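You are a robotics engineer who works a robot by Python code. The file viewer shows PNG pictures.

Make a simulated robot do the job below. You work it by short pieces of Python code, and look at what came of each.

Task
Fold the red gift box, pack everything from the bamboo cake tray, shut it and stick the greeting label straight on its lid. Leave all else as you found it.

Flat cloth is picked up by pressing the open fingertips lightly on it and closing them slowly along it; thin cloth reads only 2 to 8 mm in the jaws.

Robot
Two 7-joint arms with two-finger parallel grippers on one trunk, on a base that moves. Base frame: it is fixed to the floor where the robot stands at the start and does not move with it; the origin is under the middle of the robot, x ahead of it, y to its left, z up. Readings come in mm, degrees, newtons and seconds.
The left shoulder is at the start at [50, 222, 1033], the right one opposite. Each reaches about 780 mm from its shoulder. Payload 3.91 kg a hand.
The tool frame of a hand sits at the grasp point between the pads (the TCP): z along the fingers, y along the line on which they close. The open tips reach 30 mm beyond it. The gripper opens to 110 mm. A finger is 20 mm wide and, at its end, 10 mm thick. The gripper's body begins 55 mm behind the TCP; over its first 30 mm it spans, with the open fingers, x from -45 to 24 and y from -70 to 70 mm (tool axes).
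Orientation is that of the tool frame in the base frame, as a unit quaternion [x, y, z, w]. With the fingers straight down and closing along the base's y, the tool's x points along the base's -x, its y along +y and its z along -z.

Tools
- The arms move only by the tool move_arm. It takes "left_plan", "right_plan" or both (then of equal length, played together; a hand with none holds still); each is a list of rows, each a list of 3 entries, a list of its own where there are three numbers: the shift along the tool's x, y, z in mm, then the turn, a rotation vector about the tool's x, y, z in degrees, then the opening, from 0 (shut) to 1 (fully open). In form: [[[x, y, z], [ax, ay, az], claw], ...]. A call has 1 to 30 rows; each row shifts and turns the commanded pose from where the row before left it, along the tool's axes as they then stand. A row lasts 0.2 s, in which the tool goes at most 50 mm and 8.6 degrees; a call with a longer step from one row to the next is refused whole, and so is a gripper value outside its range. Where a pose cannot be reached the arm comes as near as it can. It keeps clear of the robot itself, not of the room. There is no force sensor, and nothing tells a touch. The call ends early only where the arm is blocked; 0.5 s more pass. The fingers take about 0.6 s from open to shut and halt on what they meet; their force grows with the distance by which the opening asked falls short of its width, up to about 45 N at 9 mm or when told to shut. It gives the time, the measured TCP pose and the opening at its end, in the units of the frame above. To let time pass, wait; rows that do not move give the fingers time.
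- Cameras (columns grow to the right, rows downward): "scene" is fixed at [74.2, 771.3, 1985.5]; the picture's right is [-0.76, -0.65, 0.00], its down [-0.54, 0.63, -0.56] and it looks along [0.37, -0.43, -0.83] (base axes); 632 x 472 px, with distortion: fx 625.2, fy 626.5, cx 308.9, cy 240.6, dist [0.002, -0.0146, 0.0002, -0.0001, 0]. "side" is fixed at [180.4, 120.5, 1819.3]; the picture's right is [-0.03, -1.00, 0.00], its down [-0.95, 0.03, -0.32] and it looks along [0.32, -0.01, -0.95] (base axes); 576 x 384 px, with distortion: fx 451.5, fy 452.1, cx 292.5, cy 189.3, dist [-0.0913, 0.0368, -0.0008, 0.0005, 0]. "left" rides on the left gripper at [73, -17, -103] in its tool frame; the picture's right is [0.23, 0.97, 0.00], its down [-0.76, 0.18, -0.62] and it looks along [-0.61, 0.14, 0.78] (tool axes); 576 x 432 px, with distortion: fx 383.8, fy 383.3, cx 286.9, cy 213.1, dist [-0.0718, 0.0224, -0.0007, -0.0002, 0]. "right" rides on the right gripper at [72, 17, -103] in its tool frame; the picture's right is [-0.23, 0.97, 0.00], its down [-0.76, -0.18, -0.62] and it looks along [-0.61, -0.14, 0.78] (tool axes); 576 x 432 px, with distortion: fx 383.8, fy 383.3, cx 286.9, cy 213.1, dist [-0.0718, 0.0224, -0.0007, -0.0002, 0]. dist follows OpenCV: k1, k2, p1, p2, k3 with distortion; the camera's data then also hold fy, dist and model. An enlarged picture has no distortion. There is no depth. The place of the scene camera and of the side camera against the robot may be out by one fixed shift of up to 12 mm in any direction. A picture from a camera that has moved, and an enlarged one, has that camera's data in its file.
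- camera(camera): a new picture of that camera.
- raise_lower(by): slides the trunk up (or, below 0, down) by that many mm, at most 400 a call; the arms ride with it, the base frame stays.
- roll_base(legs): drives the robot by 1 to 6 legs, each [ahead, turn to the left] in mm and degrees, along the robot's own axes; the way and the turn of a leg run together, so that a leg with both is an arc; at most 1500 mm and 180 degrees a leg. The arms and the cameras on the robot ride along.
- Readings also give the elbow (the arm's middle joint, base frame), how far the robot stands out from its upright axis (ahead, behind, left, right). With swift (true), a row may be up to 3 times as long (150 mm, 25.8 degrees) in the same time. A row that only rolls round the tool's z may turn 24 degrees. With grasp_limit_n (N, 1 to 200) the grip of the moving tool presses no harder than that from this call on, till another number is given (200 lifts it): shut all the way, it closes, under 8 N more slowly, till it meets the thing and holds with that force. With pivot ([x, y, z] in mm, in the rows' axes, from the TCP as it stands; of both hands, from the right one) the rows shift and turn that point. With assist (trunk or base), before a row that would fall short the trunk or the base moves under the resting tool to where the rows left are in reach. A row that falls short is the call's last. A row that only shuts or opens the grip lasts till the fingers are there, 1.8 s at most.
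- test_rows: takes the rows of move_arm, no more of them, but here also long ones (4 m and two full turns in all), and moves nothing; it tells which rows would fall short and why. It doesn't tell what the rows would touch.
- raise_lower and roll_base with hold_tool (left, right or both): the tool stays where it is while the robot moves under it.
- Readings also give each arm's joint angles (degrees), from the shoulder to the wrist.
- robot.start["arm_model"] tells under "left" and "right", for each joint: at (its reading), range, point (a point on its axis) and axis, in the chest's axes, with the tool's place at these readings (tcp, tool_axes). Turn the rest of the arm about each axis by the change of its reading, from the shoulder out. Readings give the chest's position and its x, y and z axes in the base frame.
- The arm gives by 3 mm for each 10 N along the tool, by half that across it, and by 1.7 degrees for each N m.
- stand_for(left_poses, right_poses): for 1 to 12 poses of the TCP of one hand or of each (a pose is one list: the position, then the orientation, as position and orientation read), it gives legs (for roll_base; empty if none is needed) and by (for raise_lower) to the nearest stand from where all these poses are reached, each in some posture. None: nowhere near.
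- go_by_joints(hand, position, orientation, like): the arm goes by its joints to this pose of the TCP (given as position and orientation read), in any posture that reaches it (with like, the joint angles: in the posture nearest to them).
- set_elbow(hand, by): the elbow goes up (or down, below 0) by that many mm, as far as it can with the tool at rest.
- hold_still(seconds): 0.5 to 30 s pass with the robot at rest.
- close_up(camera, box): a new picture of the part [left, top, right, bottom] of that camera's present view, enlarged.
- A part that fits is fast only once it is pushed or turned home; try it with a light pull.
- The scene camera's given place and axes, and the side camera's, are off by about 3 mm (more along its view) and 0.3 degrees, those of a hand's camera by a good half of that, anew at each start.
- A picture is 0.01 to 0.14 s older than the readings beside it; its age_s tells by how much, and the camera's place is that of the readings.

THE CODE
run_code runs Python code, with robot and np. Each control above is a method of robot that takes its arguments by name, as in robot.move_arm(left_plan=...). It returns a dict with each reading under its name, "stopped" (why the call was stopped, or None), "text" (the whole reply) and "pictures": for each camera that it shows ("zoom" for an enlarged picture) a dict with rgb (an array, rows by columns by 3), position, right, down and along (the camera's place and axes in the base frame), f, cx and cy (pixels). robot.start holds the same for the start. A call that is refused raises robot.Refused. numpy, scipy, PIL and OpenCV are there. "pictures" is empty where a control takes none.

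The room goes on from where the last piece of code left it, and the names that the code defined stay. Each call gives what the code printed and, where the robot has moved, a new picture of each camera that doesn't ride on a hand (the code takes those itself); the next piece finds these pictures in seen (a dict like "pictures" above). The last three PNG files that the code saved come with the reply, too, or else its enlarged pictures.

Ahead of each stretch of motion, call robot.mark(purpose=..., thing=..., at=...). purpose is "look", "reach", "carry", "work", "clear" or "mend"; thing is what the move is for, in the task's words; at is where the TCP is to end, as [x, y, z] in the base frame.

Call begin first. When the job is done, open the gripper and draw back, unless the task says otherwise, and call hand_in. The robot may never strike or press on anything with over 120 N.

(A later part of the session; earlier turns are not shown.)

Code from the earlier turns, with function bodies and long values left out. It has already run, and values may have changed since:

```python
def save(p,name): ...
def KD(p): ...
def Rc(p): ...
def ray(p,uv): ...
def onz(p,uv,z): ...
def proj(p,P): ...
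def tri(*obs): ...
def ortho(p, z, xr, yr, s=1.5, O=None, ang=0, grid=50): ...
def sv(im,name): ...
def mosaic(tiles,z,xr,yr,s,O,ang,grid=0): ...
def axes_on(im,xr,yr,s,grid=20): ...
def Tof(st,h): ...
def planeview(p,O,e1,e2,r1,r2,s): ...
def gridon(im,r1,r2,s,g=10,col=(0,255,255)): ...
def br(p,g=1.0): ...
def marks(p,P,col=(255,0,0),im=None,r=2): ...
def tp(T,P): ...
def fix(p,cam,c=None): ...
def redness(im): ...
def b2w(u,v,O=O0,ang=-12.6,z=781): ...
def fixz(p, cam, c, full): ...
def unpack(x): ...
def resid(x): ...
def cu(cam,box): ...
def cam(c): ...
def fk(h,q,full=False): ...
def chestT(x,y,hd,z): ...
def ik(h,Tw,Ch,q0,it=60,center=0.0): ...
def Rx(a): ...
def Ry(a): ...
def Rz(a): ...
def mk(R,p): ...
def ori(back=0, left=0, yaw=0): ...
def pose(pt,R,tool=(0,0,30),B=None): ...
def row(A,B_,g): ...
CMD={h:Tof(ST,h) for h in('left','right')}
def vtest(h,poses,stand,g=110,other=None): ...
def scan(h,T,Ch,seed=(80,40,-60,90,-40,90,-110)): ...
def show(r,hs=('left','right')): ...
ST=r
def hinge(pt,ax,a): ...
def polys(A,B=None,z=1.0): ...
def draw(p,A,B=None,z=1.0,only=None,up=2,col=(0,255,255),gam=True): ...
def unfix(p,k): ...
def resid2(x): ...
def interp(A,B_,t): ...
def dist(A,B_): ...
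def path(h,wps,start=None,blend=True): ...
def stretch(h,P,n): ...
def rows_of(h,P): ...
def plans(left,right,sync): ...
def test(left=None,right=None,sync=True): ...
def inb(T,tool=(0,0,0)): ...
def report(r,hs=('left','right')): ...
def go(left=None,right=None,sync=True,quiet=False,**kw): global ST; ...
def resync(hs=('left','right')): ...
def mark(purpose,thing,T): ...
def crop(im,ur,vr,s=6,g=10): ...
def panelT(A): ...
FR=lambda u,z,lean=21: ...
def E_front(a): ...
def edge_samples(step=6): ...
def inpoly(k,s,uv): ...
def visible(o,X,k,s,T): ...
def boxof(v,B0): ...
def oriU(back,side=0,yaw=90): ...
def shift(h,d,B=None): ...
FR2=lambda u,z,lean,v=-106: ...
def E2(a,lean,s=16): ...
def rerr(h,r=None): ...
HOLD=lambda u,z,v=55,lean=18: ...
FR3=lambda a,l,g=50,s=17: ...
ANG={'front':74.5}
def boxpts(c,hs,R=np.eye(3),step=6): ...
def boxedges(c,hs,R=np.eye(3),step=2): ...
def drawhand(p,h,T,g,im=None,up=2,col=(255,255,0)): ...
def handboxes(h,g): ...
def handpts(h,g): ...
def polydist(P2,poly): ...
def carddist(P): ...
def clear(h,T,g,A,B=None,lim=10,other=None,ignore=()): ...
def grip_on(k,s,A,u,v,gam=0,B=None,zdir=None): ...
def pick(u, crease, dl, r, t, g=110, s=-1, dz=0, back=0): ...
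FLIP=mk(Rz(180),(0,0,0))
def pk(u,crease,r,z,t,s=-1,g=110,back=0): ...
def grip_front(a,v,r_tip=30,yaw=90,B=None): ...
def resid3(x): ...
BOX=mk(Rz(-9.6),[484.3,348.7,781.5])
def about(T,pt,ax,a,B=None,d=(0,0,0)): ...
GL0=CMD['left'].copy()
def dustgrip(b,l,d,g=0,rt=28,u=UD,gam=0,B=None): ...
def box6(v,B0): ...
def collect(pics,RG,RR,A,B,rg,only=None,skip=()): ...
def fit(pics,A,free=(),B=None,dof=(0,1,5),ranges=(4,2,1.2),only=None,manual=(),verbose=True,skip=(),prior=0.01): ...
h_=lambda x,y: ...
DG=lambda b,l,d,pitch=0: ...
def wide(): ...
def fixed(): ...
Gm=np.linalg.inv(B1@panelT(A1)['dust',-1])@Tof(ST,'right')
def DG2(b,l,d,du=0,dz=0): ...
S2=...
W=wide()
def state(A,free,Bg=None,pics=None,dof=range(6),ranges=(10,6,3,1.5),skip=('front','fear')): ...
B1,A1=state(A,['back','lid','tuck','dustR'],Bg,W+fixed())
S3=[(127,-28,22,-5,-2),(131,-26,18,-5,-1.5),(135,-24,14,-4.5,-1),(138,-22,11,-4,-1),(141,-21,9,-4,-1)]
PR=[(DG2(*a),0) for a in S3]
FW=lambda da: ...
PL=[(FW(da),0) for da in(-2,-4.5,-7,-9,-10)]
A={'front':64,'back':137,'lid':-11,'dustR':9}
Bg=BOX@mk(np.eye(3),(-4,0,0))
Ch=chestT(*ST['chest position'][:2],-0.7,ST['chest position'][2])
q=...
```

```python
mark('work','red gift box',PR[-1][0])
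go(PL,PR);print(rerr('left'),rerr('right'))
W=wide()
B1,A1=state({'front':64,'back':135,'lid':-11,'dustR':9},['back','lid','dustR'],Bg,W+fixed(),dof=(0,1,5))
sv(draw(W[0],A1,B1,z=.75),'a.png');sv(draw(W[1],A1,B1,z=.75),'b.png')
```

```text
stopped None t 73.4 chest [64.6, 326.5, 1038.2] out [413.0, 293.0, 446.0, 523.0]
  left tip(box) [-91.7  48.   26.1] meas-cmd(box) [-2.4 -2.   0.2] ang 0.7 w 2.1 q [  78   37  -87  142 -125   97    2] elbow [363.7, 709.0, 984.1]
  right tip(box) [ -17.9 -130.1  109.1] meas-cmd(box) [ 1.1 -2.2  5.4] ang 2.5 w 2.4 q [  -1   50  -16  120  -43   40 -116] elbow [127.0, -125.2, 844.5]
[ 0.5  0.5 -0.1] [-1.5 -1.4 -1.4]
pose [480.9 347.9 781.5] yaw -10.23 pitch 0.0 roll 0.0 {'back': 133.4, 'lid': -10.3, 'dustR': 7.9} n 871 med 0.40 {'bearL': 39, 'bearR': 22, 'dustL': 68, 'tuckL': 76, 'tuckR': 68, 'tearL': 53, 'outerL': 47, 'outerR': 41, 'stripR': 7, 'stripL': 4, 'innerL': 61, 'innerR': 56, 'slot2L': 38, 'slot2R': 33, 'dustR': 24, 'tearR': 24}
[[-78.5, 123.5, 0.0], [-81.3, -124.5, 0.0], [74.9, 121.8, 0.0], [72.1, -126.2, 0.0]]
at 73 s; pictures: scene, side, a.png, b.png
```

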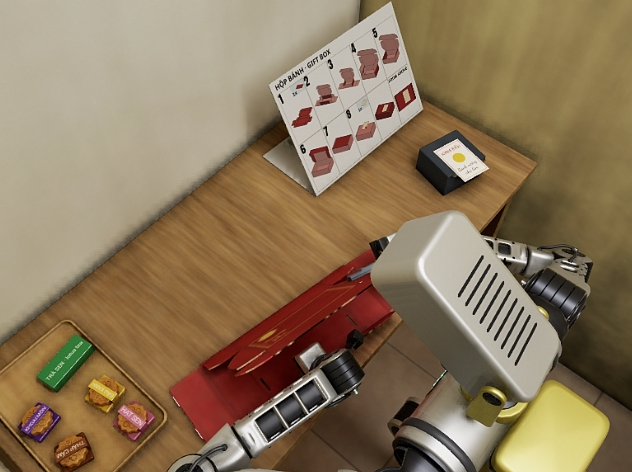

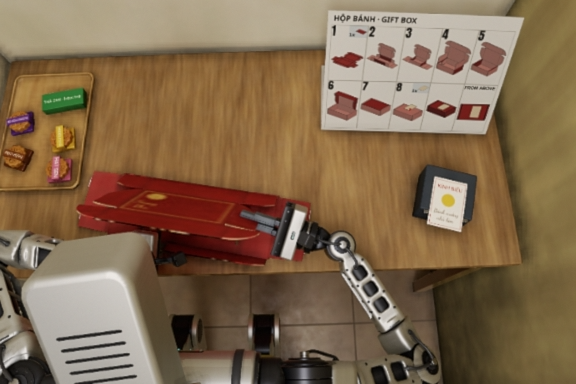

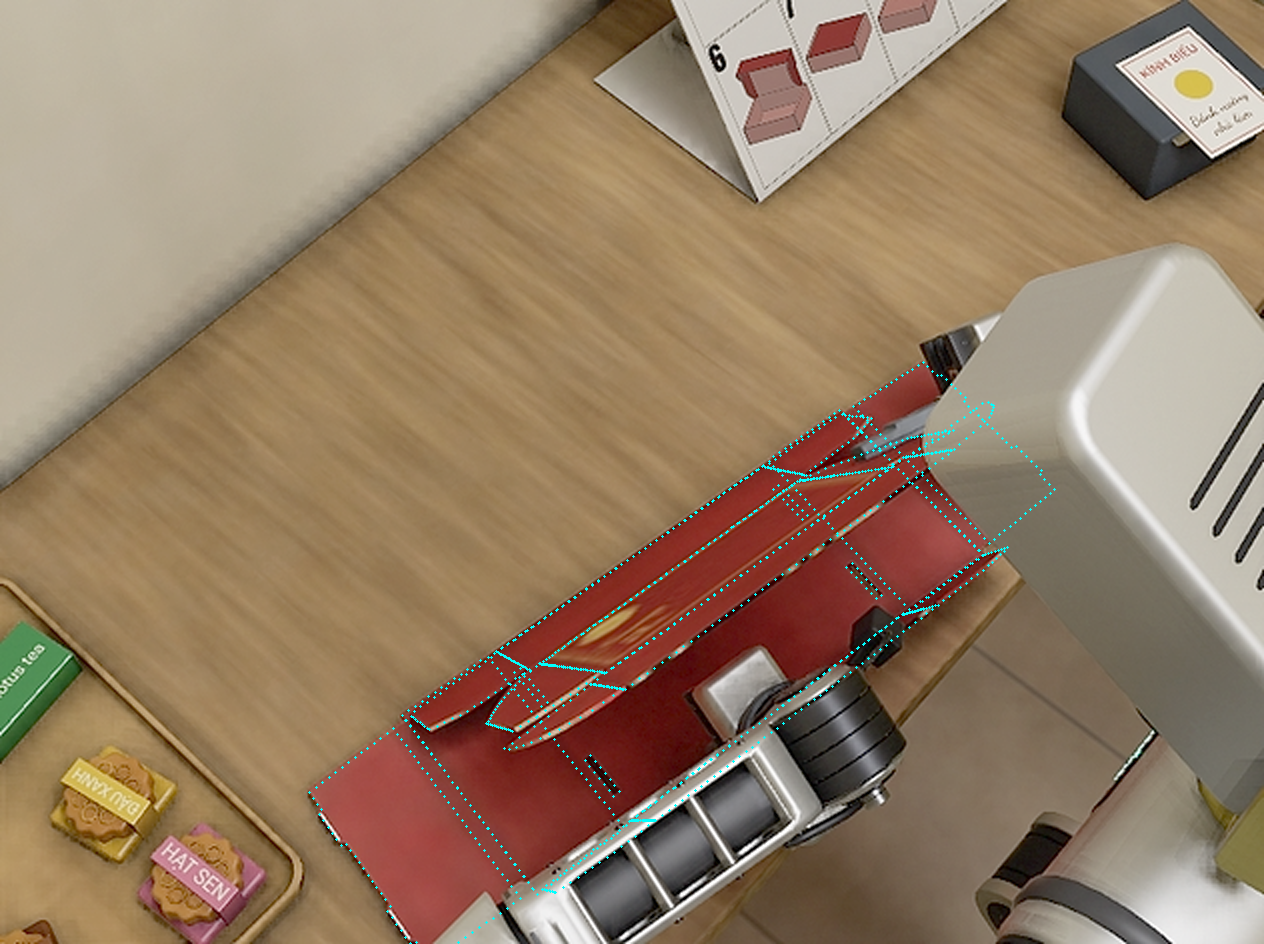

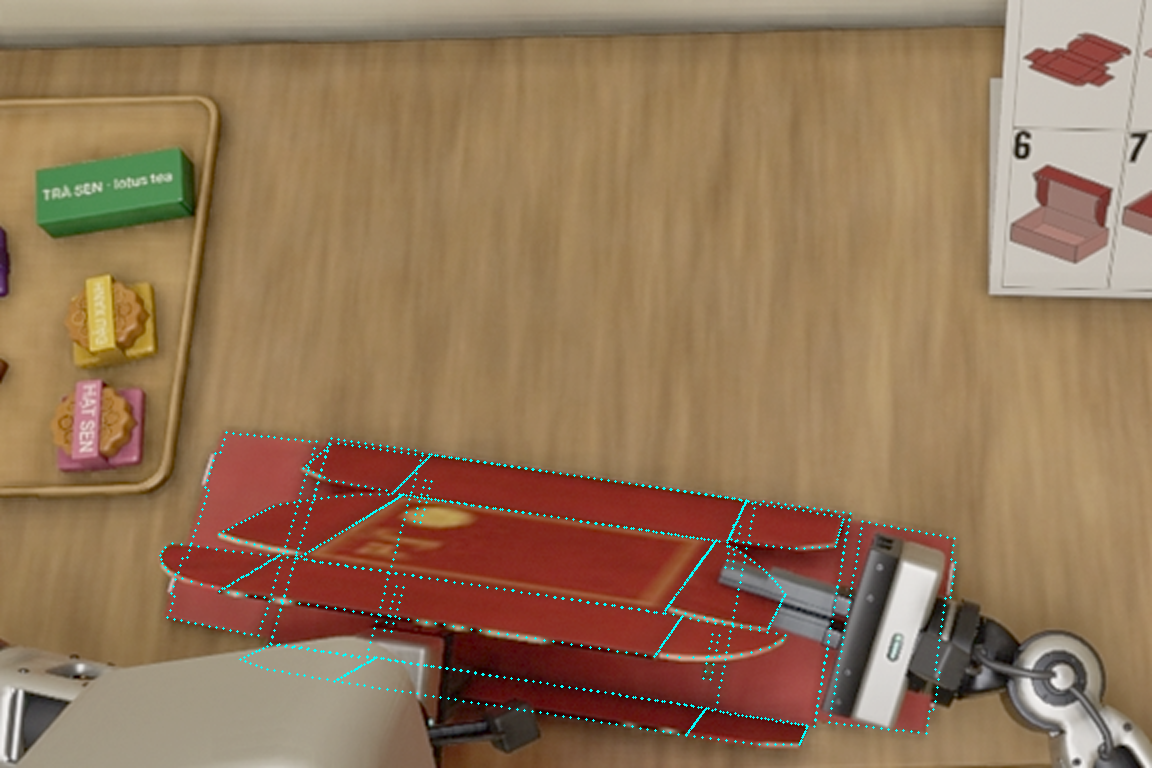

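```python
PR=[(DG2(*a),0) for a in [(143.5,-21.5,8,-4,-1),(146,-22,8,-4,-1)]]
mark('work','red gift box',PR[-1][0])
go(None,PR+[PR[-1]]*8);print(rerr('left'),rerr('right'))
W=wide();B1,A1=state({'front':64,'back':137,'lid':-10,'dustR':8},['back','lid','dustR'],Bg,W+fixed(),dof=(0,1,5),ranges=(5,3,1.5))
S4=[(140,-19,8,-3,0),(131,-14,8,-2,0),(122,-11,8,-1,0),(113,-8,8,-1,0),(104,-5,8,-1,0),(95,-3,8,-1,0),(87,-2,7,-1,0),(80,-1,6,-1,0),(75,-1,6,-1,0),(72,-1,6,-1,0)]
PR=[(DG2(*a),0) for a in S4]
PL=[(FW(da),0) for da in np.linspace(-10,11,11)[1:]]
T=PR[-1][0]
PR+=[(T,20),(T,36)]+path('right',[(T@mk(np.eye(3),(0,0,-58)),36,20)],start=(T,36))
print(test(PL,PR,sync=False))
```

```text
stopped None t 75.4 chest [64.6, 326.5, 1038.2] out [407.0, 293.0, 446.0, 517.0]
  left tip(box) [-91.9  48.   25.9] meas-cmd(box) [-2.6 -2.  -0. ] ang 0.7 w 2.1 q [  78   37  -87  142 -125   97    2] elbow [363.7, 709.0, 984.1]
  right tip(box) [ -26.8 -128.8  102.5] meas-cmd(box) [-0.3 -0.9  6. ] ang 2.5 w 2.3 q [  -2   49  -14  120  -44   43 -121] elbow [119.4, -118.5, 837.1]
[ 0.5  0.5 -0.1] [-1.1 -1.7 -1.4]
pose [480.9 348.  781.5] yaw -10.10 pitch 0.0 roll 0.0 {'back': 137.5, 'lid': -9.5, 'dustR': 7.3} n 830 med 0.42 {'bearL': 30, 'bearR': 19, 'dustL': 82, 'dustR': 41, 'tuckL': 60, 'tuckR': 62, 'tearL': 51, 'outerR': 38, 'outerL': 29, 'stripR': 5, 'stripL': 3, 'innerL': 63, 'innerR': 50, 'slot2L': 27, 'slot2R': 16, 'tearR': 31}
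[[-78.9, 123.4, 0.0], [-81.0, -124.6, 0.0], [74.5, 122.0, 0.0], [72.4, -126.0, 0.0]]
15 rows: every row is in reach
at 75 s; pictures: scene, side, 328_zoom.png, 329_zoom.png, 330_zoom.png
```

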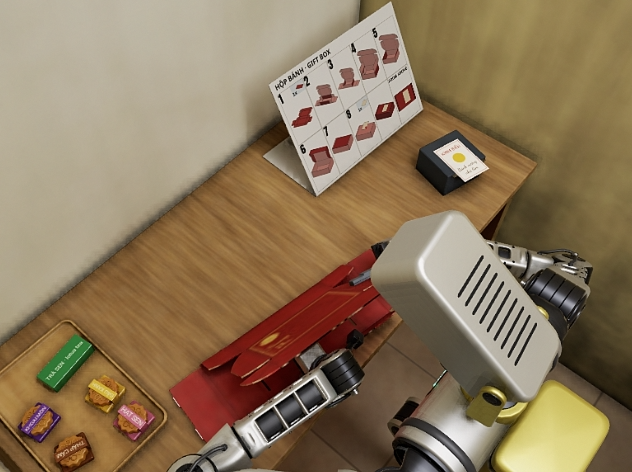

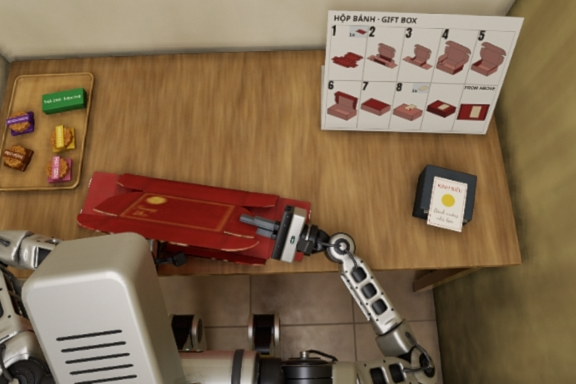

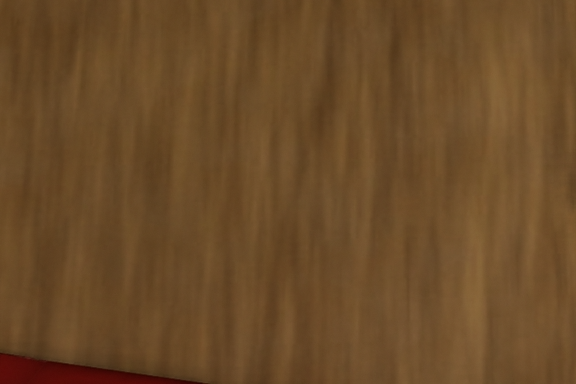

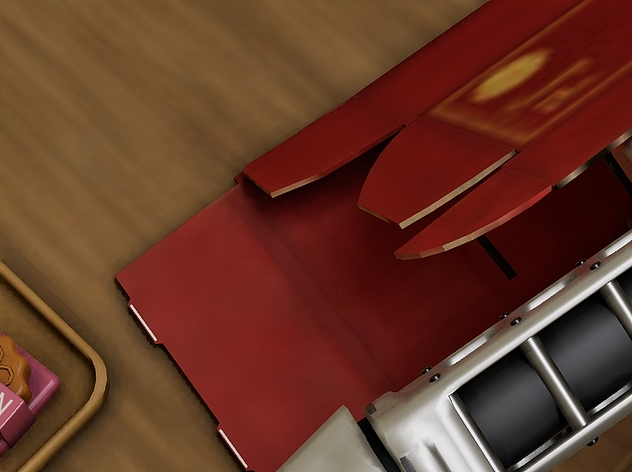

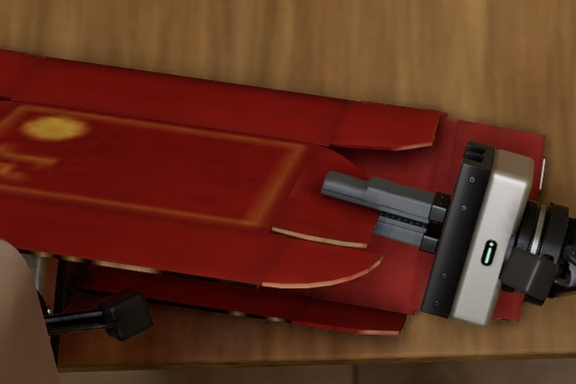

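```python
for b,l in[(137.5,-9.5),(143,-12),(148,-13)]:
    A={'front':64,'back':b,'lid':l,'dustR':7}
    print(b,clear('left',Tof(ST,'left'),2,A,B=B1,lim=20,ignore=[('','front'),('tip','')]))
PRx=[(DG2(*a),0) for a in [(149,-24,7,-4,-1),(152,-26,7,-4,-1)]]
print(clear('right',PRx[-1][0],2,{'front':64,'back':143,'lid':-12,'dustR':7},B=B1,lim=25,ignore=[('tip','dustR'),('fin','dustR'),('tip','lidR')]),test(None,PRx))
mark('work','red gift box',PRx[-1][0])
go(None,PRx);print(rerr('left'),rerr('right'))
W=wide();B1,A1=state({'front':64,'back':140,'lid':-11,'dustR':7},['back','lid','dustR'],Bg,W+fixed(),dof=(0,1,5),ranges=(5,3,1.5))
sv(draw(W[1],A1,B1,z=.75),'b.png')
```

```text
137.5 {'house>tuckL': 14.9, 'wrist>tuckL': 16.8}
143 {'rail>lidL': 8.8, 'house>lidL': 6.2, 'rail>tuckL': 17.5, 'house>tuckL': 0.0, 'flange>tuckL': 8.6, 'wrist>tuckL': 9.4}
148 {'rail>lidL': 0.0, 'house>lidL': 0.0, 'rail>tuckL': 10.8, 'house>tuckL': 0.0, 'motor>tuckL': 17.2, 'cam>tuckL': 15.5, 'flange>tuckL': 0.0, 'wrist>tuckL': 5.0, 'cam>lidR': 19.6, 'cam>tuckR': 0.0, 'flange>tuckR': 15.0, 'wrist>tuckR': 18.5}
{'house>table': 24.0, 'wrist>table': 16.0, 'rail>fearR': 20.0, 'rail>innerR': 23.9, 'house>innerR': 22.5} 2 rows: every row is in reach
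stopped None t 76.1 chest [64.6, 326.5, 1038.2] out [403.0, 293.0, 446.0, 514.0]
  left tip(box) [-92.   47.9  25.6] meas-cmd(box) [-2.6 -2.  -0.2] ang 0.9 w 2.1 q [  78   38  -87  142 -125   96    2] elbow [362.2, 706.5, 986.8]
  right tip(box) [ -31.2 -129.5   97.5] meas-cmd(box) [ 0.6 -1.4  8.3] ang 2.7 w 3.1 q [  -3   48  -14  120  -44   44 -124] elbow [119.5, -113.3, 834.9]
[ 0.3  0.8 -0.1] [-0.6 -2.1 -1.7]
pose [480.8 348.1 781.5] yaw -10.05 pitch 0.0 roll 0.0 {'back': 139.6, 'lid': -7.5, 'dustR': 7.2} n 699 med 0.39 {'bearL': 19, 'bearR': 13, 'dustL': 87, 'dustR': 44, 'tuckL': 30, 'tearL': 57, 'tearR': 32, 'outerR': 26, 'outerL': 17, 'stripR': 6, 'stripL': 3, 'innerL': 56, 'innerR': 51, 'slot2L': 9, 'slot2R': 2, 'tuckR': 58, 'slot1R': 1}
[[-79.0, 123.4, 0.0], [-81.0, -124.6, 0.0], [74.4, 122.2, 0.0], [72.4, -125.8, 0.0]]
at 77 s; pictures: scene, side, b.png
```

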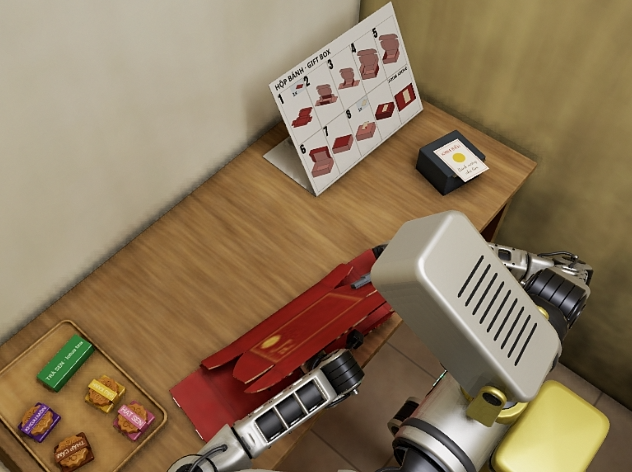

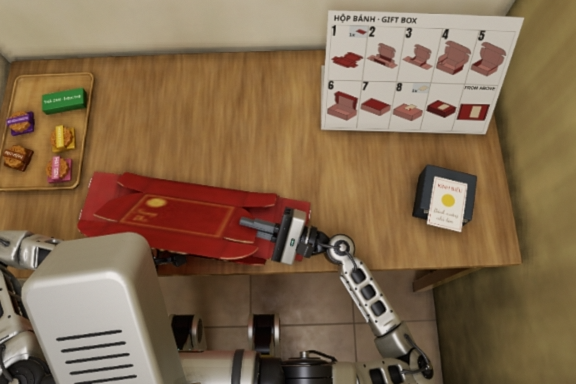

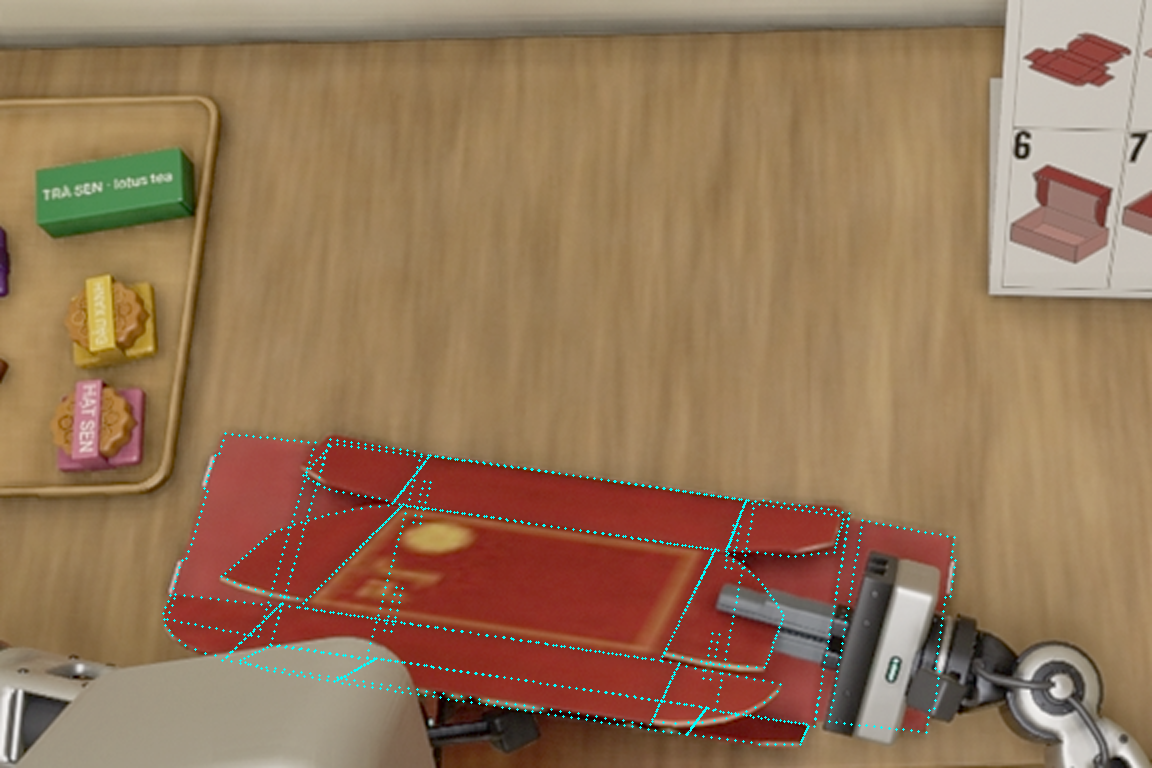

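```python
S4=[(146,-22,8,-4,-1)]+S4
PR=[(DG2(*a),0) for a in S4]
PL=[(FW(da),0) for da in np.r_[-10,-10,np.linspace(-10,11,10)[1:]]]
T=PR[-1][0]
PR+=[(T,20),(T,36)]+path('right',[(T@mk(np.eye(3),(0,0,-58)),36,20)],start=(T,36))
mark('clear','red gift box',PR[-1][0])
go(PL,PR,sync=False);print(rerr('left'),rerr('right'))
W=wide();B1,A1=state({'front':85,'back':70,'lid':-1,'dustR':6},['back','lid','tuck','dustR','dustL','bearL','bearR'],BOX,W+fixed(),dof=(0,1,5),ranges=(14,10,5,3,1.5))
sv(draw(W[0],A1,B1,z=.75),'a.png');sv(draw(W[1],A1,B1,z=.75),'b.png')
```

```text
stopped None t 80.5 chest [65.3, 324.5, 1037.8] out [538.0, 293.0, 437.0, 529.0]
  left tip(box) [-77.2  49.1  28.9] meas-cmd(box) [ 1.9 -0.9  0.1] ang 0.5 w 2.1 q [  79   35  -81  124 -100   97  -11] elbow [372.3, 696.4, 992.6]
  right tip(box) [ 112.8 -186.7  134.1] meas-cmd(box) [ 0.5 -1.1 -1.3] ang 0.2 w 36.0 q [ 34  55 -33  90 -32  57 -64] elbow [223.8, -135.3, 899.7]
[ 0.3 -0.2  0.4] [0.  0.1 0.1]
pose [485.8 349.  781.5] yaw -9.24 pitch 0.0 roll 0.0 {'back': 63.6, 'lid': 0.2, 'tuck': -56.6, 'dustR': 11.3, 'dustL': 1.4, 'bearL': -0.4, 'bearR': -0.5} n 909 med 0.31 {'bearL': 87, 'bearR': 82, 'dustL': 72, 'dustR': 93, 'tuckR': 32, 'tuckL': 36, 'tearL': 29, 'tearR': 35, 'outerL': 2, 'stripL': 3, 'stripR': 5, 'innerL': 50, 'innerR': 80, 'slot1L': 60, 'slot1R': 55, 'slot2R': 36, 'outerR': 16}
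[[-76.0, 124.1, 0.0], [-74.5, -123.9, 0.0], [77.4, 125.1, 0.0], [78.9, -122.9, 0.0]]
at 80 s; pictures: scene, side, a.png, b.png
```

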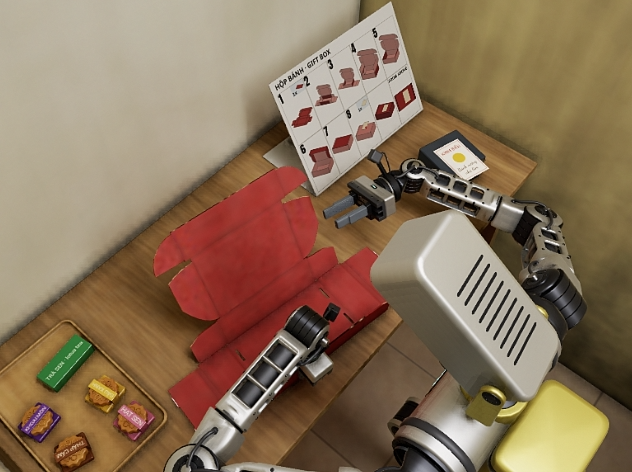

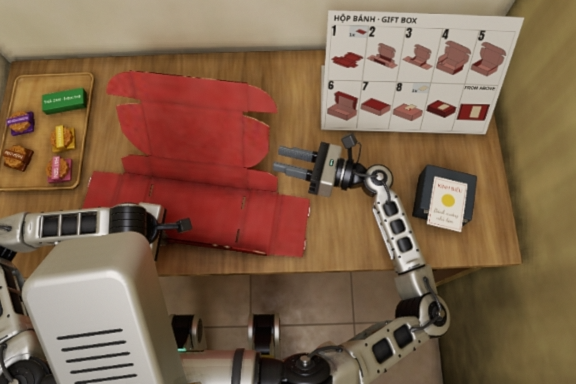

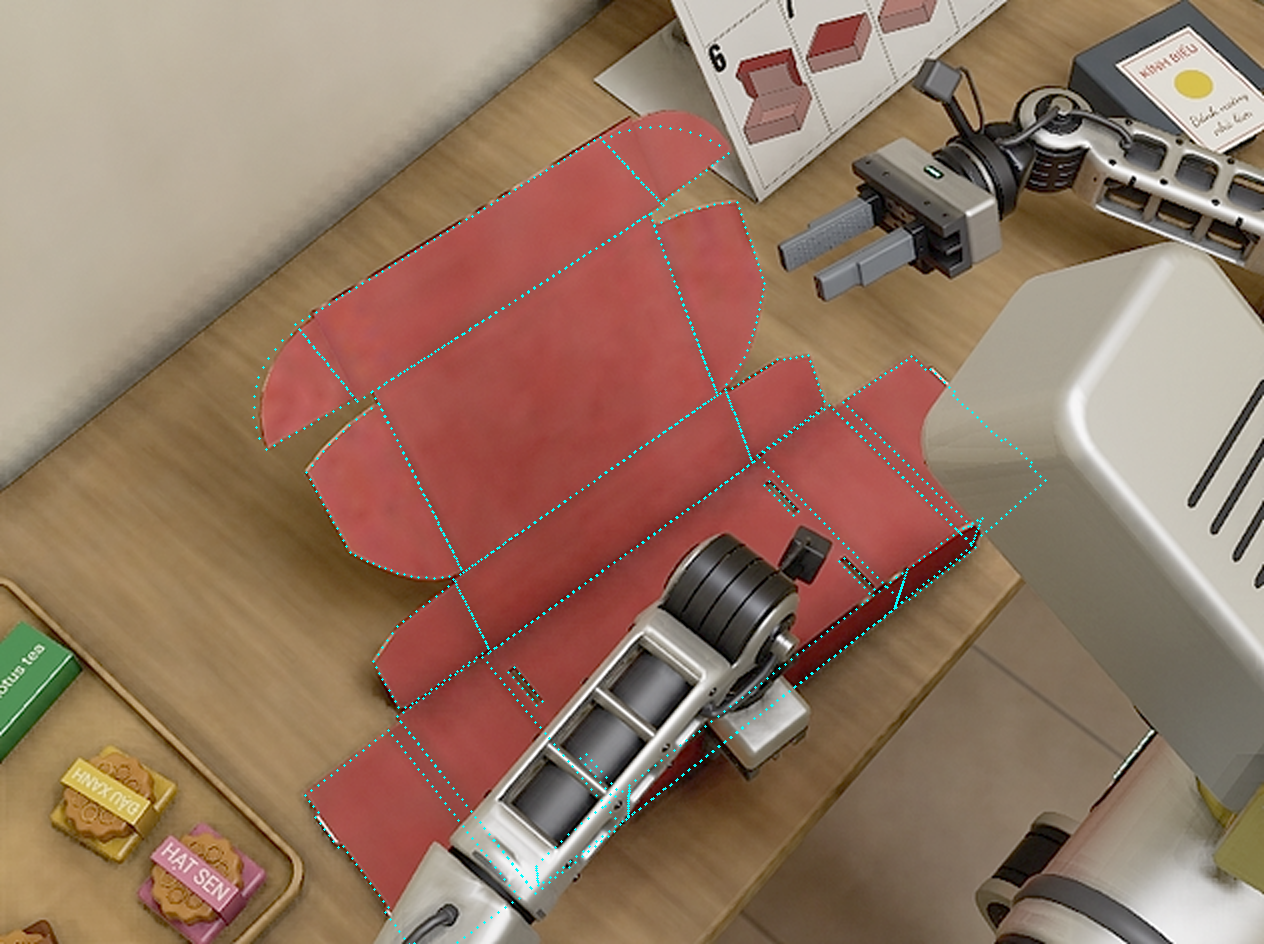

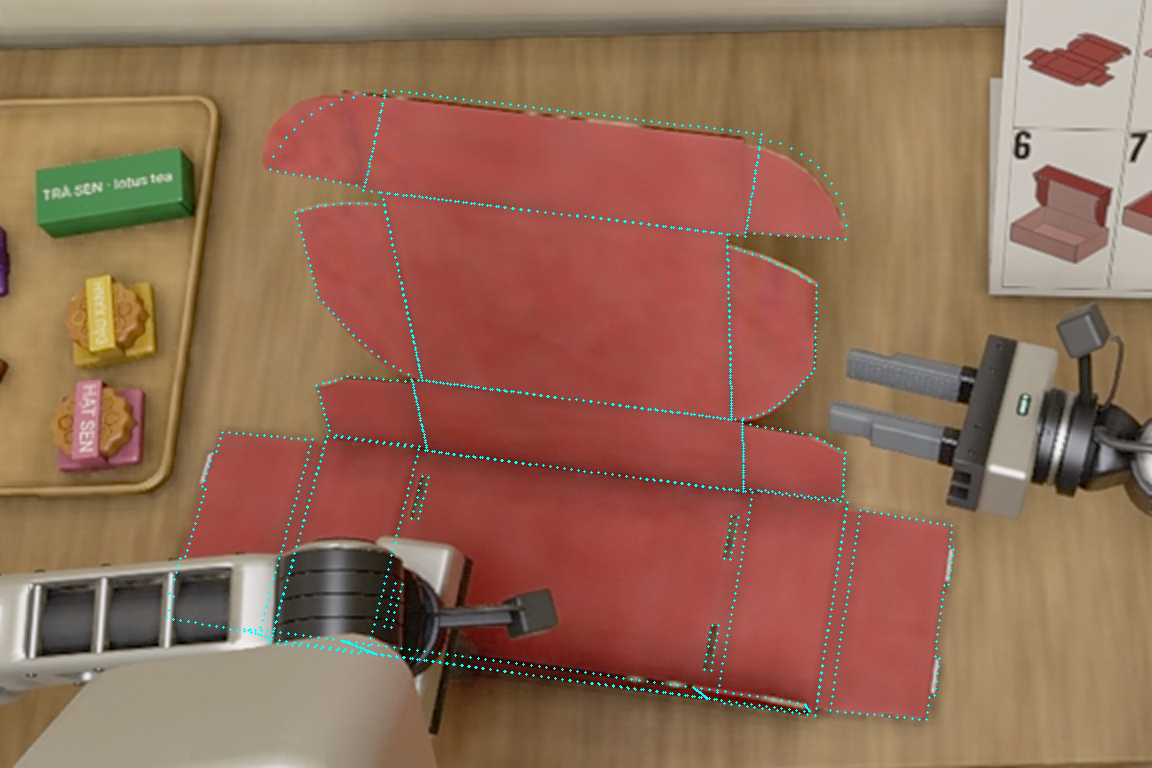

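```python
BOX=mk(Rz(-9.3),[485.6,349.0,781.5])
ANG={'front':85.5,'back':63.6,'dustR':11.3,'dustL':1.0}
CMD['right']=mk(CMD['right'][:3,:3],CMD['right'][:3,3]+BOX[:3,:3]@np.array([0.7,-1.0,-0.5]))
def pusher(k,s,A,u,v,R,g=0,gap=0,side=-1,B=None,finger=None):
    """tip block (both fingers if shut, else the given finger) touching panel k from its outer (side=-1) face, centred over flat (u,v)"""
    B=BOX if B is None else B
    M_=panelT(A)[k,s];n=side*M_[:3,2];X=tp(M_,(u,s*v,.75))+n*(.75+gap)
    ys=(-9,9) if finger is None else (finger*g/2,finger*(g/2+8))
    Cn=np.array([[x,y,30] for x in(-10,10) for y in ys],float);c_=Cn.mean(0)
    off=np.max(((Cn-c_)@R.T)@(-n))
    return B@mk(R,X+n*off-R@c_)
def fear(phi,gap=0,t=None):
    t=40 if t is None else t
    return pusher('fear',-1,{**ANG,'fearR':phi},-76.7-36,117.6+52,ori(0,-t),gap=gap)
PH=[0,10,22,35,48,61,74,87,100,112,123,132,139,143,143]
PA=path('right',[(pose((30,-225,125),ori(0,-68)@Rz(50)),0,40,40),(pose((-75,-205,100),ori(0,-45)@Rz(5)),0,40,25),(pose((-100,-180,62),ori(0,-40)),0,20,15),(fear(0,6),0,12)])
PF=[(fear(a),0) for a in PH]
print(test(None,PA),test(None,PA[1::2]+PF))
for i,(T,g) in enumerate(PA):
    c_=clear('right',T,g,ANG,lim=10,other=('left',CMD['left'],2))
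    if c_: print(i,c_)
for a in PH[::3]+[143]: print(a,inb(fear(a),(0,0,30)),clear('right',fear(a),0,{**ANG,'fearR':a},lim=12,other=('left',CMD['left'],2),ignore=[('tip','fearR')]))
q=ST['right_joint angles'];Ch=chestT(*ST['chest position'][:2],-0.7,ST['chest position'][2])
for T,g in PA[::2]+PF[::4]:
    q,ep,er,Pp=ik('right',T,Ch,q);print(np.round(q),round(ep,1),Pp[3],T[:3,0].round(2))
```

```text
20 rows: every row is in reach 25 rows: every row is in reach
17 {'tip+1>fearR': 6.4, 'tip-1>fearR': 6.6}
18 {'tip+1>fearR': 5.9, 'tip-1>fearR': 6.3}
19 {'tip+1>fearR': 4.7, 'fin+1>fearR': 6.2, 'tip-1>fearR': 5.1, 'fin-1>fearR': 5.7}
0 [ -90.7 -169.6   35.8] {'fin+1>fearR': 3.9, 'fin-1>fearR': 2.8}
35 [ -60.6 -167.8   38.1] {'fin+1>fearR': 11.7}
74 [ -32.5 -141.8   40.3] {}
112 [ -27.5 -108.    40.7] {}
139 [-36.1 -86.5  40.1] {'fin+1>fearR': 10.9}
143 [-38.4 -83.6  39.9] {'fin+1>fearR': 10.3}
[ 34.  56. -32.  91. -34.  59. -69.] 0.0 [ 221.6 -140.2  901.5] [ 0.2 -0.   1. ]
[ 33.  59. -30.  94. -38.  63. -80.] 0.0 [ 213.1 -148.2  909.6] [-0.   0.1  1. ]
[ 31.  62. -28.  98. -42.  65. -90.] 0.0 [ 202.2 -157.2  919.8] [-0.2  0.2  0.9]
[ 29.  65. -26. 103. -45.  66. -99.] 0.0 [ 189.2 -166.5  932.1] [-0.5  0.3  0.8]
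[  27.   70.  -23.  110.  -49.   65. -108.] 0.0 [ 175.2 -175.5  947.1] [-0.7  0.4  0.7]
[  24.   74.  -21.  117.  -54.   64. -116.] 0.0 [ 163.1 -182.9  964. ] [-0.8  0.4  0.5]
[  23.   78.  -20.  127.  -60.   62. -121.] 0.0 [ 153.4 -188.5  982.1] [-0.9  0.3  0.2]
[  24.   80.  -21.  135.  -68.   61. -122.] 0.0 [ 149.8 -190.5  990.8] [-1.   0.2  0.1]
[  25.   75.  -26.  141.  -81.   63. -117.] 0.0 [ 162.5 -183.8  967.2] [-1.   0.2  0. ]
[  25.   71.  -31.  141.  -88.   64. -115.] 0.0 [ 170.7 -176.3  946.5] [-1.   0.2  0. ]
[  25.   68.  -32.  139.  -91.   65. -116.] 0.0 [ 175.9 -171.2  935.3] [-1.   0.2  0. ]
[  32.   61.  -34.  130.  -90.   71. -118.] 0.0 [ 205.3 -153.1  913.4] [-1.   0.2  0. ]
[  39.   49.  -40.  124.  -97.   76. -113.] 0.0 [ 251.8 -115.5  888.1] [-1.   0.2  0. ]
[  41.   43.  -43.  125. -102.   77. -108.] 0.0 [270.3 -94.5 877.8] [-1.   0.2  0. ]
at 80 s; pictures: scene, side
```

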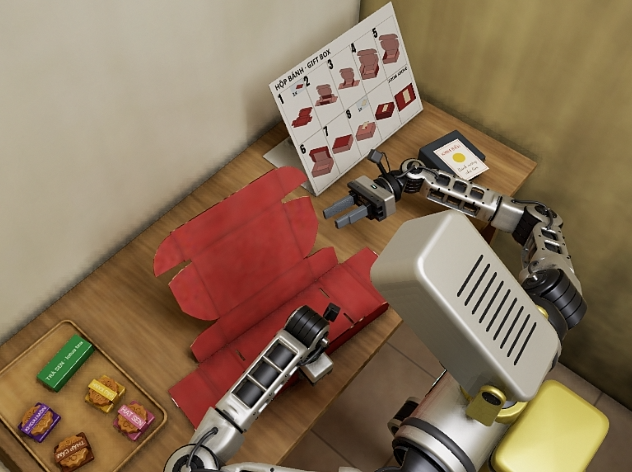

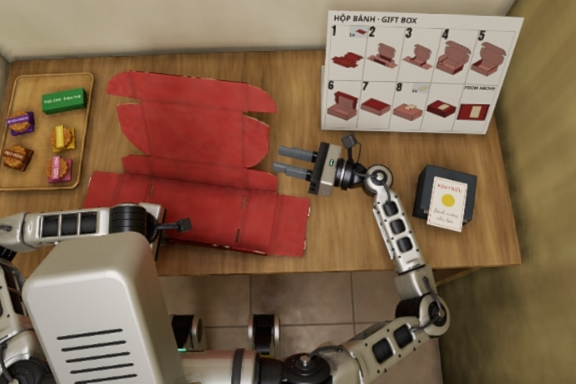

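```python
mark('reach','red gift box',PA[-1][0])
go(None,PA);print(rerr('right'))
pR=cam('right');sv(draw(pR,ANG,z=.75),'a.png')
```

```text
stopped None t 84.9 chest [64.4, 324.3, 1039.4] out [401.0, 293.0, 437.0, 566.0]
  left tip(box) [-78.2  48.9  28.9] meas-cmd(box) [ 1.9 -0.9  0.1] ang 0.6 w 2.1 q [  79   35  -81  124 -100   97  -11] elbow [372.3, 696.4, 992.6]
  right tip(box) [ -97.6 -168.8   36.9] meas-cmd(box) [-0.8  0.7  1.5] ang 0.3 w 0.0 q [  24   69  -32  140  -91   63 -115] elbow [170.1, -174.2, 939.9]
[ 0.3  0.2 -0. ]
at 85 s; pictures: scene, side, a.png
```

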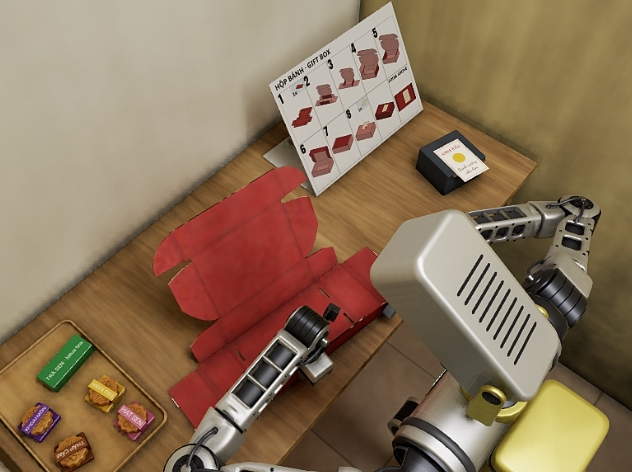

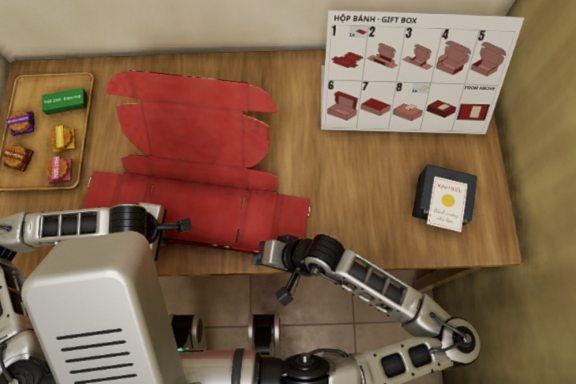

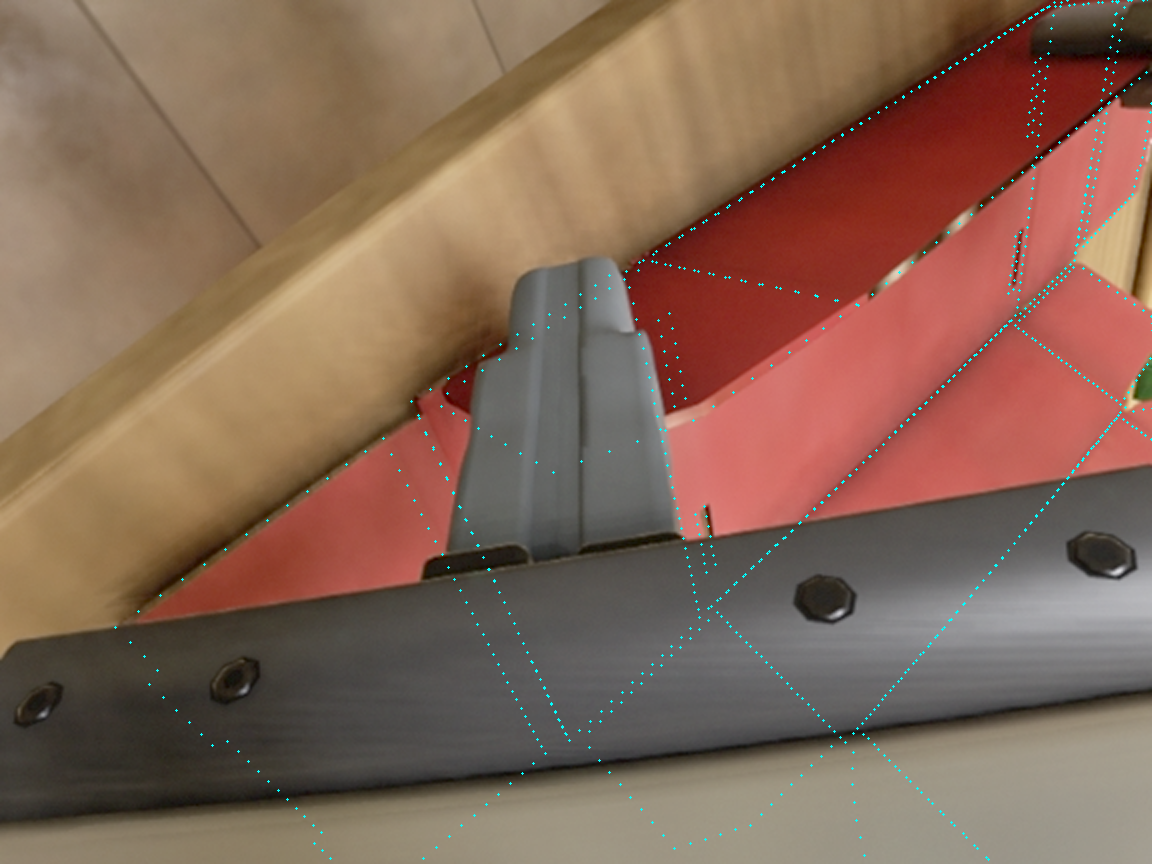

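```python
mark('work','red gift box',PF[-1][0])
go(None,PF);print(rerr('left'),rerr('right'))
W=wide();pR=cam('right')
B1,A1=state({**ANG,'fearR':137},['back','fearR'],BOX,W+fixed(),dof=(0,1,5),ranges=(6,3,1.5),skip=())
sv(draw(pR,A1,B1,z=.75),'a.png');sv(draw(cu('side',[170,170,310,270]),A1,B1,z=.75),'b.png')
```

```text
stopped None t 88.3 chest [65.2, 324.9, 1031.6] out [406.0, 293.0, 437.0, 487.0]
  left tip(box) [-78.5  49.2  28.4] meas-cmd(box) [ 1.7 -0.7 -0.4] ang 0.6 w 2.1 q [ 80  35 -80 124 -99  98 -11] elbow [374.7, 696.5, 990.0]
  right tip(box) [-40.4 -82.5  40.6] meas-cmd(box) [-1.9  1.1  0.7] ang 0.2 w 0.0 q [  43   43  -44  126 -101   77 -106] elbow [273.8, -93.1, 873.9]
[0.1 0.  0.6] [ 0.1  0.2 -0. ]
pose [486.  349.9 781.5] yaw -8.83 pitch 0.0 roll 0.0 {'back': 60.7, 'fearR': 141.1} n 1055 med 0.30 {'frontR': 10, 'fearR': 6, 'bearL': 96, 'bearR': 88, 'dustL': 77, 'dustR': 98, 'tuckL': 76, 'tuckR': 67, 'tearL': 63, 'tearR': 73, 'outerR': 35, 'outerL': 3, 'stripR': 7, 'stripL': 3, 'innerL': 51, 'innerR': 62, 'slot1L': 60, 'slot1R': 42, 'slot2R': 14}
[[-77.4, 124.4, 0.0], [-75.4, -123.6, 0.0], [76.0, 125.6, 0.0], [78.0, -122.4, 0.0]]
at 88 s; pictures: scene, side, a.png, b.png
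```

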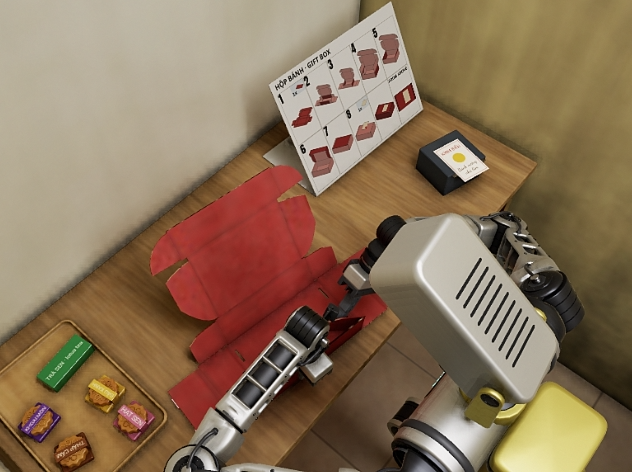

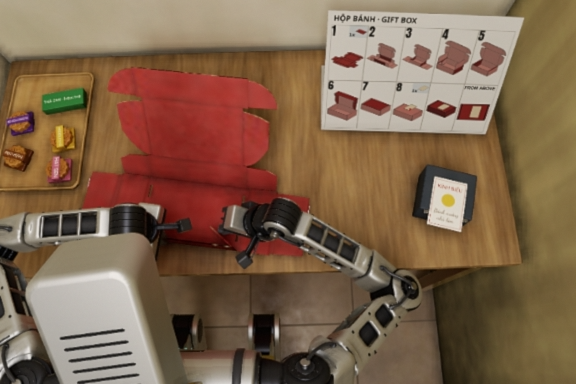

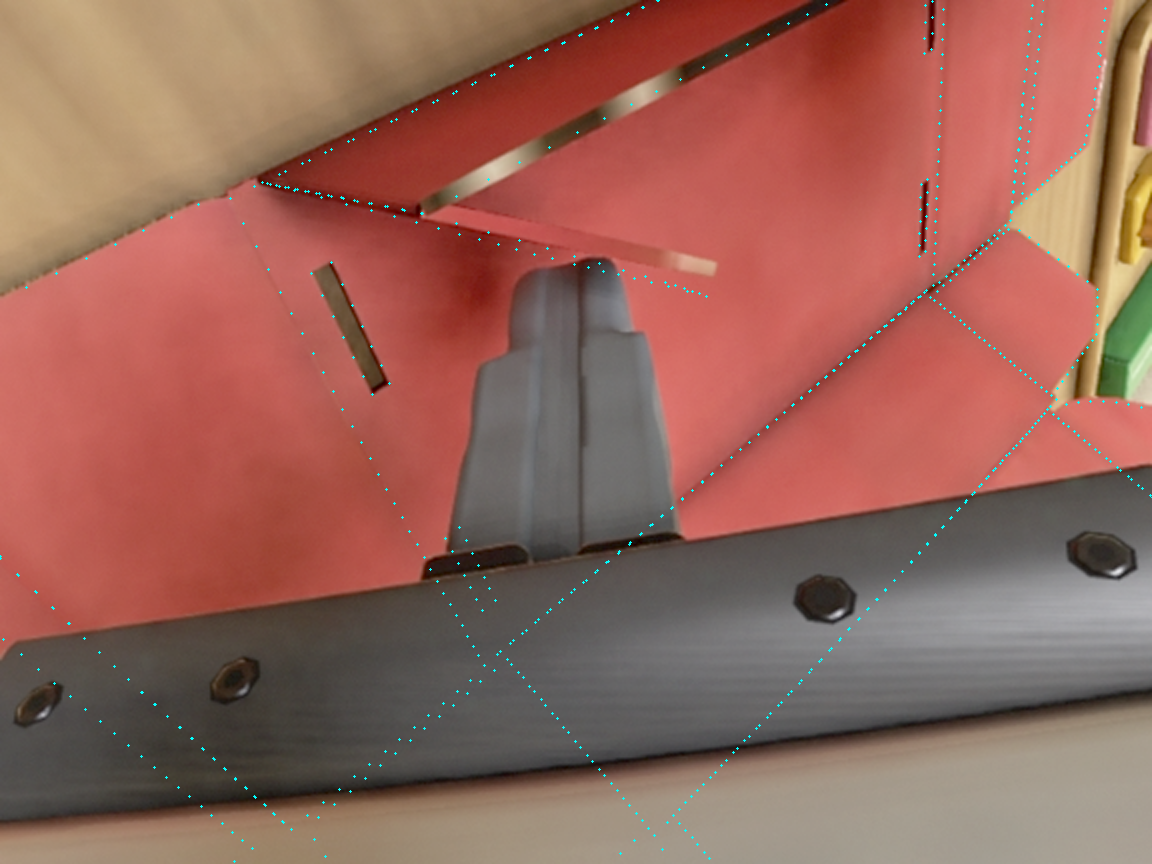

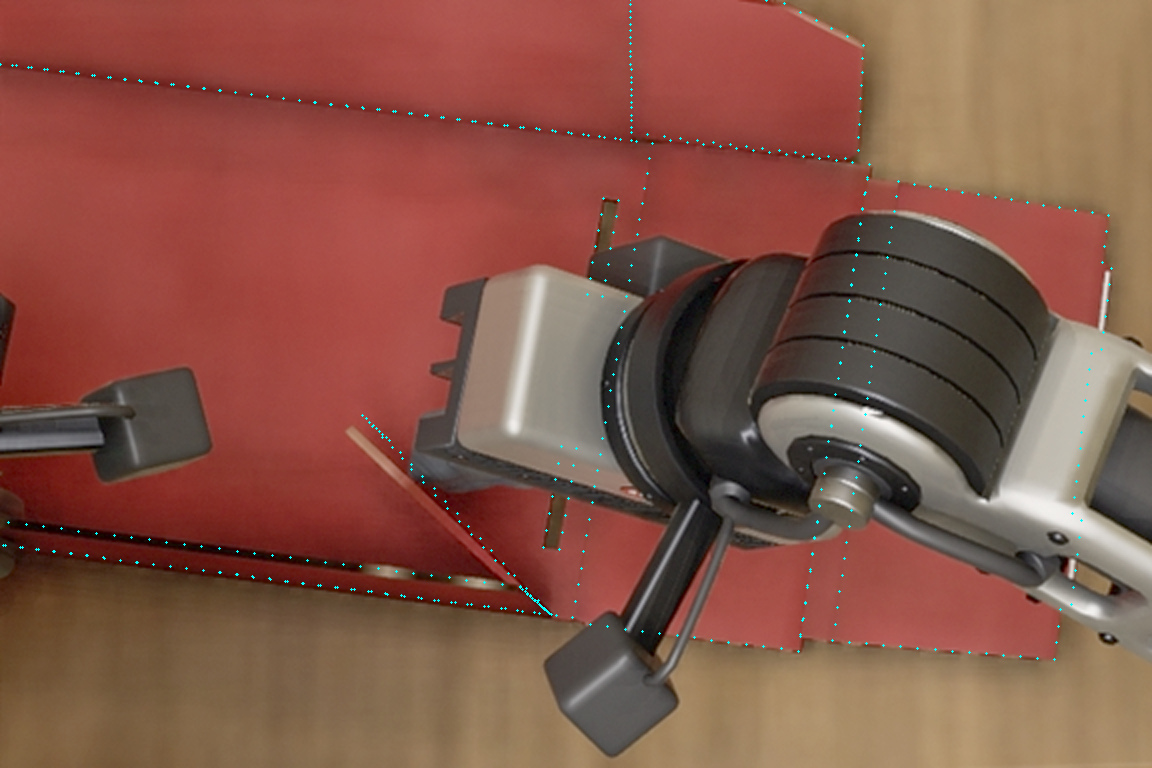

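```python
ANG.update(back=60,fearR=78,front=73)
def lidgrip(b,l=0,u=212,v=90,gam=0,back=0,B=None):
    # left hand pinching across the left dust flap onto the lid, camera up along the lid
    return grip_on('lid',1,{'back':b,'lid':l},u,v,gam,B=B)@FLIP@mk(np.eye(3),(0,0,-back))
print(lidgrip(60)[:3,:3].round(2))
def simq(h,P,Ch,q=None,every=1):
    q=ST[h+'_joint angles'] if q is None else q
    for i,(T,g) in enumerate(P):
        q,ep,er,Pp=ik(h,T,Ch,q)
        if i%every==0 or i==len(P)-1 or ep>1 or er>1: print('  ',i,np.round(q).astype(int),'err %.0f %.0f'%(ep,er),'elbow',Pp[3].round())
    return q
ChN=lambda:chestT(*ST['chest position'][:2],ST['robot x, y, heading'][2],ST['chest position'][2])
DX=90;Dv=mk(np.eye(3),Rz(-0.7)@np.array([DX,0,0]));Dinv=np.linalg.inv(Dv)
TLpre=lidgrip(60,back=100)
T0=CMD['left']
PL=[(T0,20),(T0,36)]+path('left',[(T0@mk(np.eye(3),(0,0,-62)),36,20,20),(pose((-50,130,135),ori(0,40)@Rz(-80)),36,40,40),(Dinv@TLpre,36,40)],start=(T0,36))
print(T0[:3,0].round(2),(ori(0,40)@Rz(-80))[:,0].round(2))
qL=simq('left',PL,ChN(),every=4)
Ch2=Dv@ChN()
PL2=path('left',[(lidgrip(60),36,20),(lidgrip(80),0,10),(lidgrip(90),0,10),(about(lidgrip(80),(0,124.3,0),(-1,0,0),7),0,10)],start=(TLpre,36))
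qL=simq('left',PL2,Ch2,qL,every=4)
for T,g in PL[::2]:
    c_=clear('left',T,g,ANG,lim=10)
    if c_: print(c_)
print(clear('left',lidgrip(60),36,ANG,lim=15),clear('left',TLpre,36,ANG,lim=15))
```

```text
[[ 0.5 -0.8 -0.2]
 [-0.1  0.1 -1. ]
 [ 0.9  0.5  0. ]]
[-0.2 -1.  -0. ] [-0.2 -0.8  0.6]
   0 [ 80  35 -80 124 -99  97 -12] err 0 0 elbow [371. 699. 990.]
   4 [ 85  35 -74 124 -90 101 -11] err 0 0 elbow [ 373.  700. 1017.]
   8 [ 75  57 -59 117 -73  87 -45] err 0 0 elbow [294. 785. 997.]
   12 [ 65  59 -54  94 -51  85 -65] err 0 0 elbow [278. 791. 972.]
   16 [ 59  50 -54  69 -34  91 -65] err 0 0 elbow [302. 761. 937.]
   18 [ 57  44 -53  56 -26  94 -62] err 0 0 elbow [317. 740. 921.]
   0 [ 56  44 -53  60 -26  90 -62] err 0 0 elbow [404. 738. 917.]
   4 [ 54  42 -54  72 -28  76 -59] err 0 0 elbow [406. 728. 904.]
   8 [ 48  48 -49  85 -29  72 -72] err 0 0 elbow [377. 753. 900.]
   12 [ 43  51 -45  90 -27  72 -82] err 0 0 elbow [357. 764. 894.]
   14 [ 44  48 -45  83 -23  75 -79] err 0 0 elbow [366. 754. 888.]
{'tip+1>frontL': 0.0, 'fin+1>frontL': 0.4}
{'tip+1>frontL': 4.1}
{'rail>dustL': 5.2} {}
at 88 s; pictures: none, as the robot has not moved
```

```python
la,lb=cu('side',[395,160,500,235]),cu('scene',[400,115,507,195])
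save(la,'a.png');save(lb,'b.png')
```

```text
at 88 s; pictures: a.png, b.png
```

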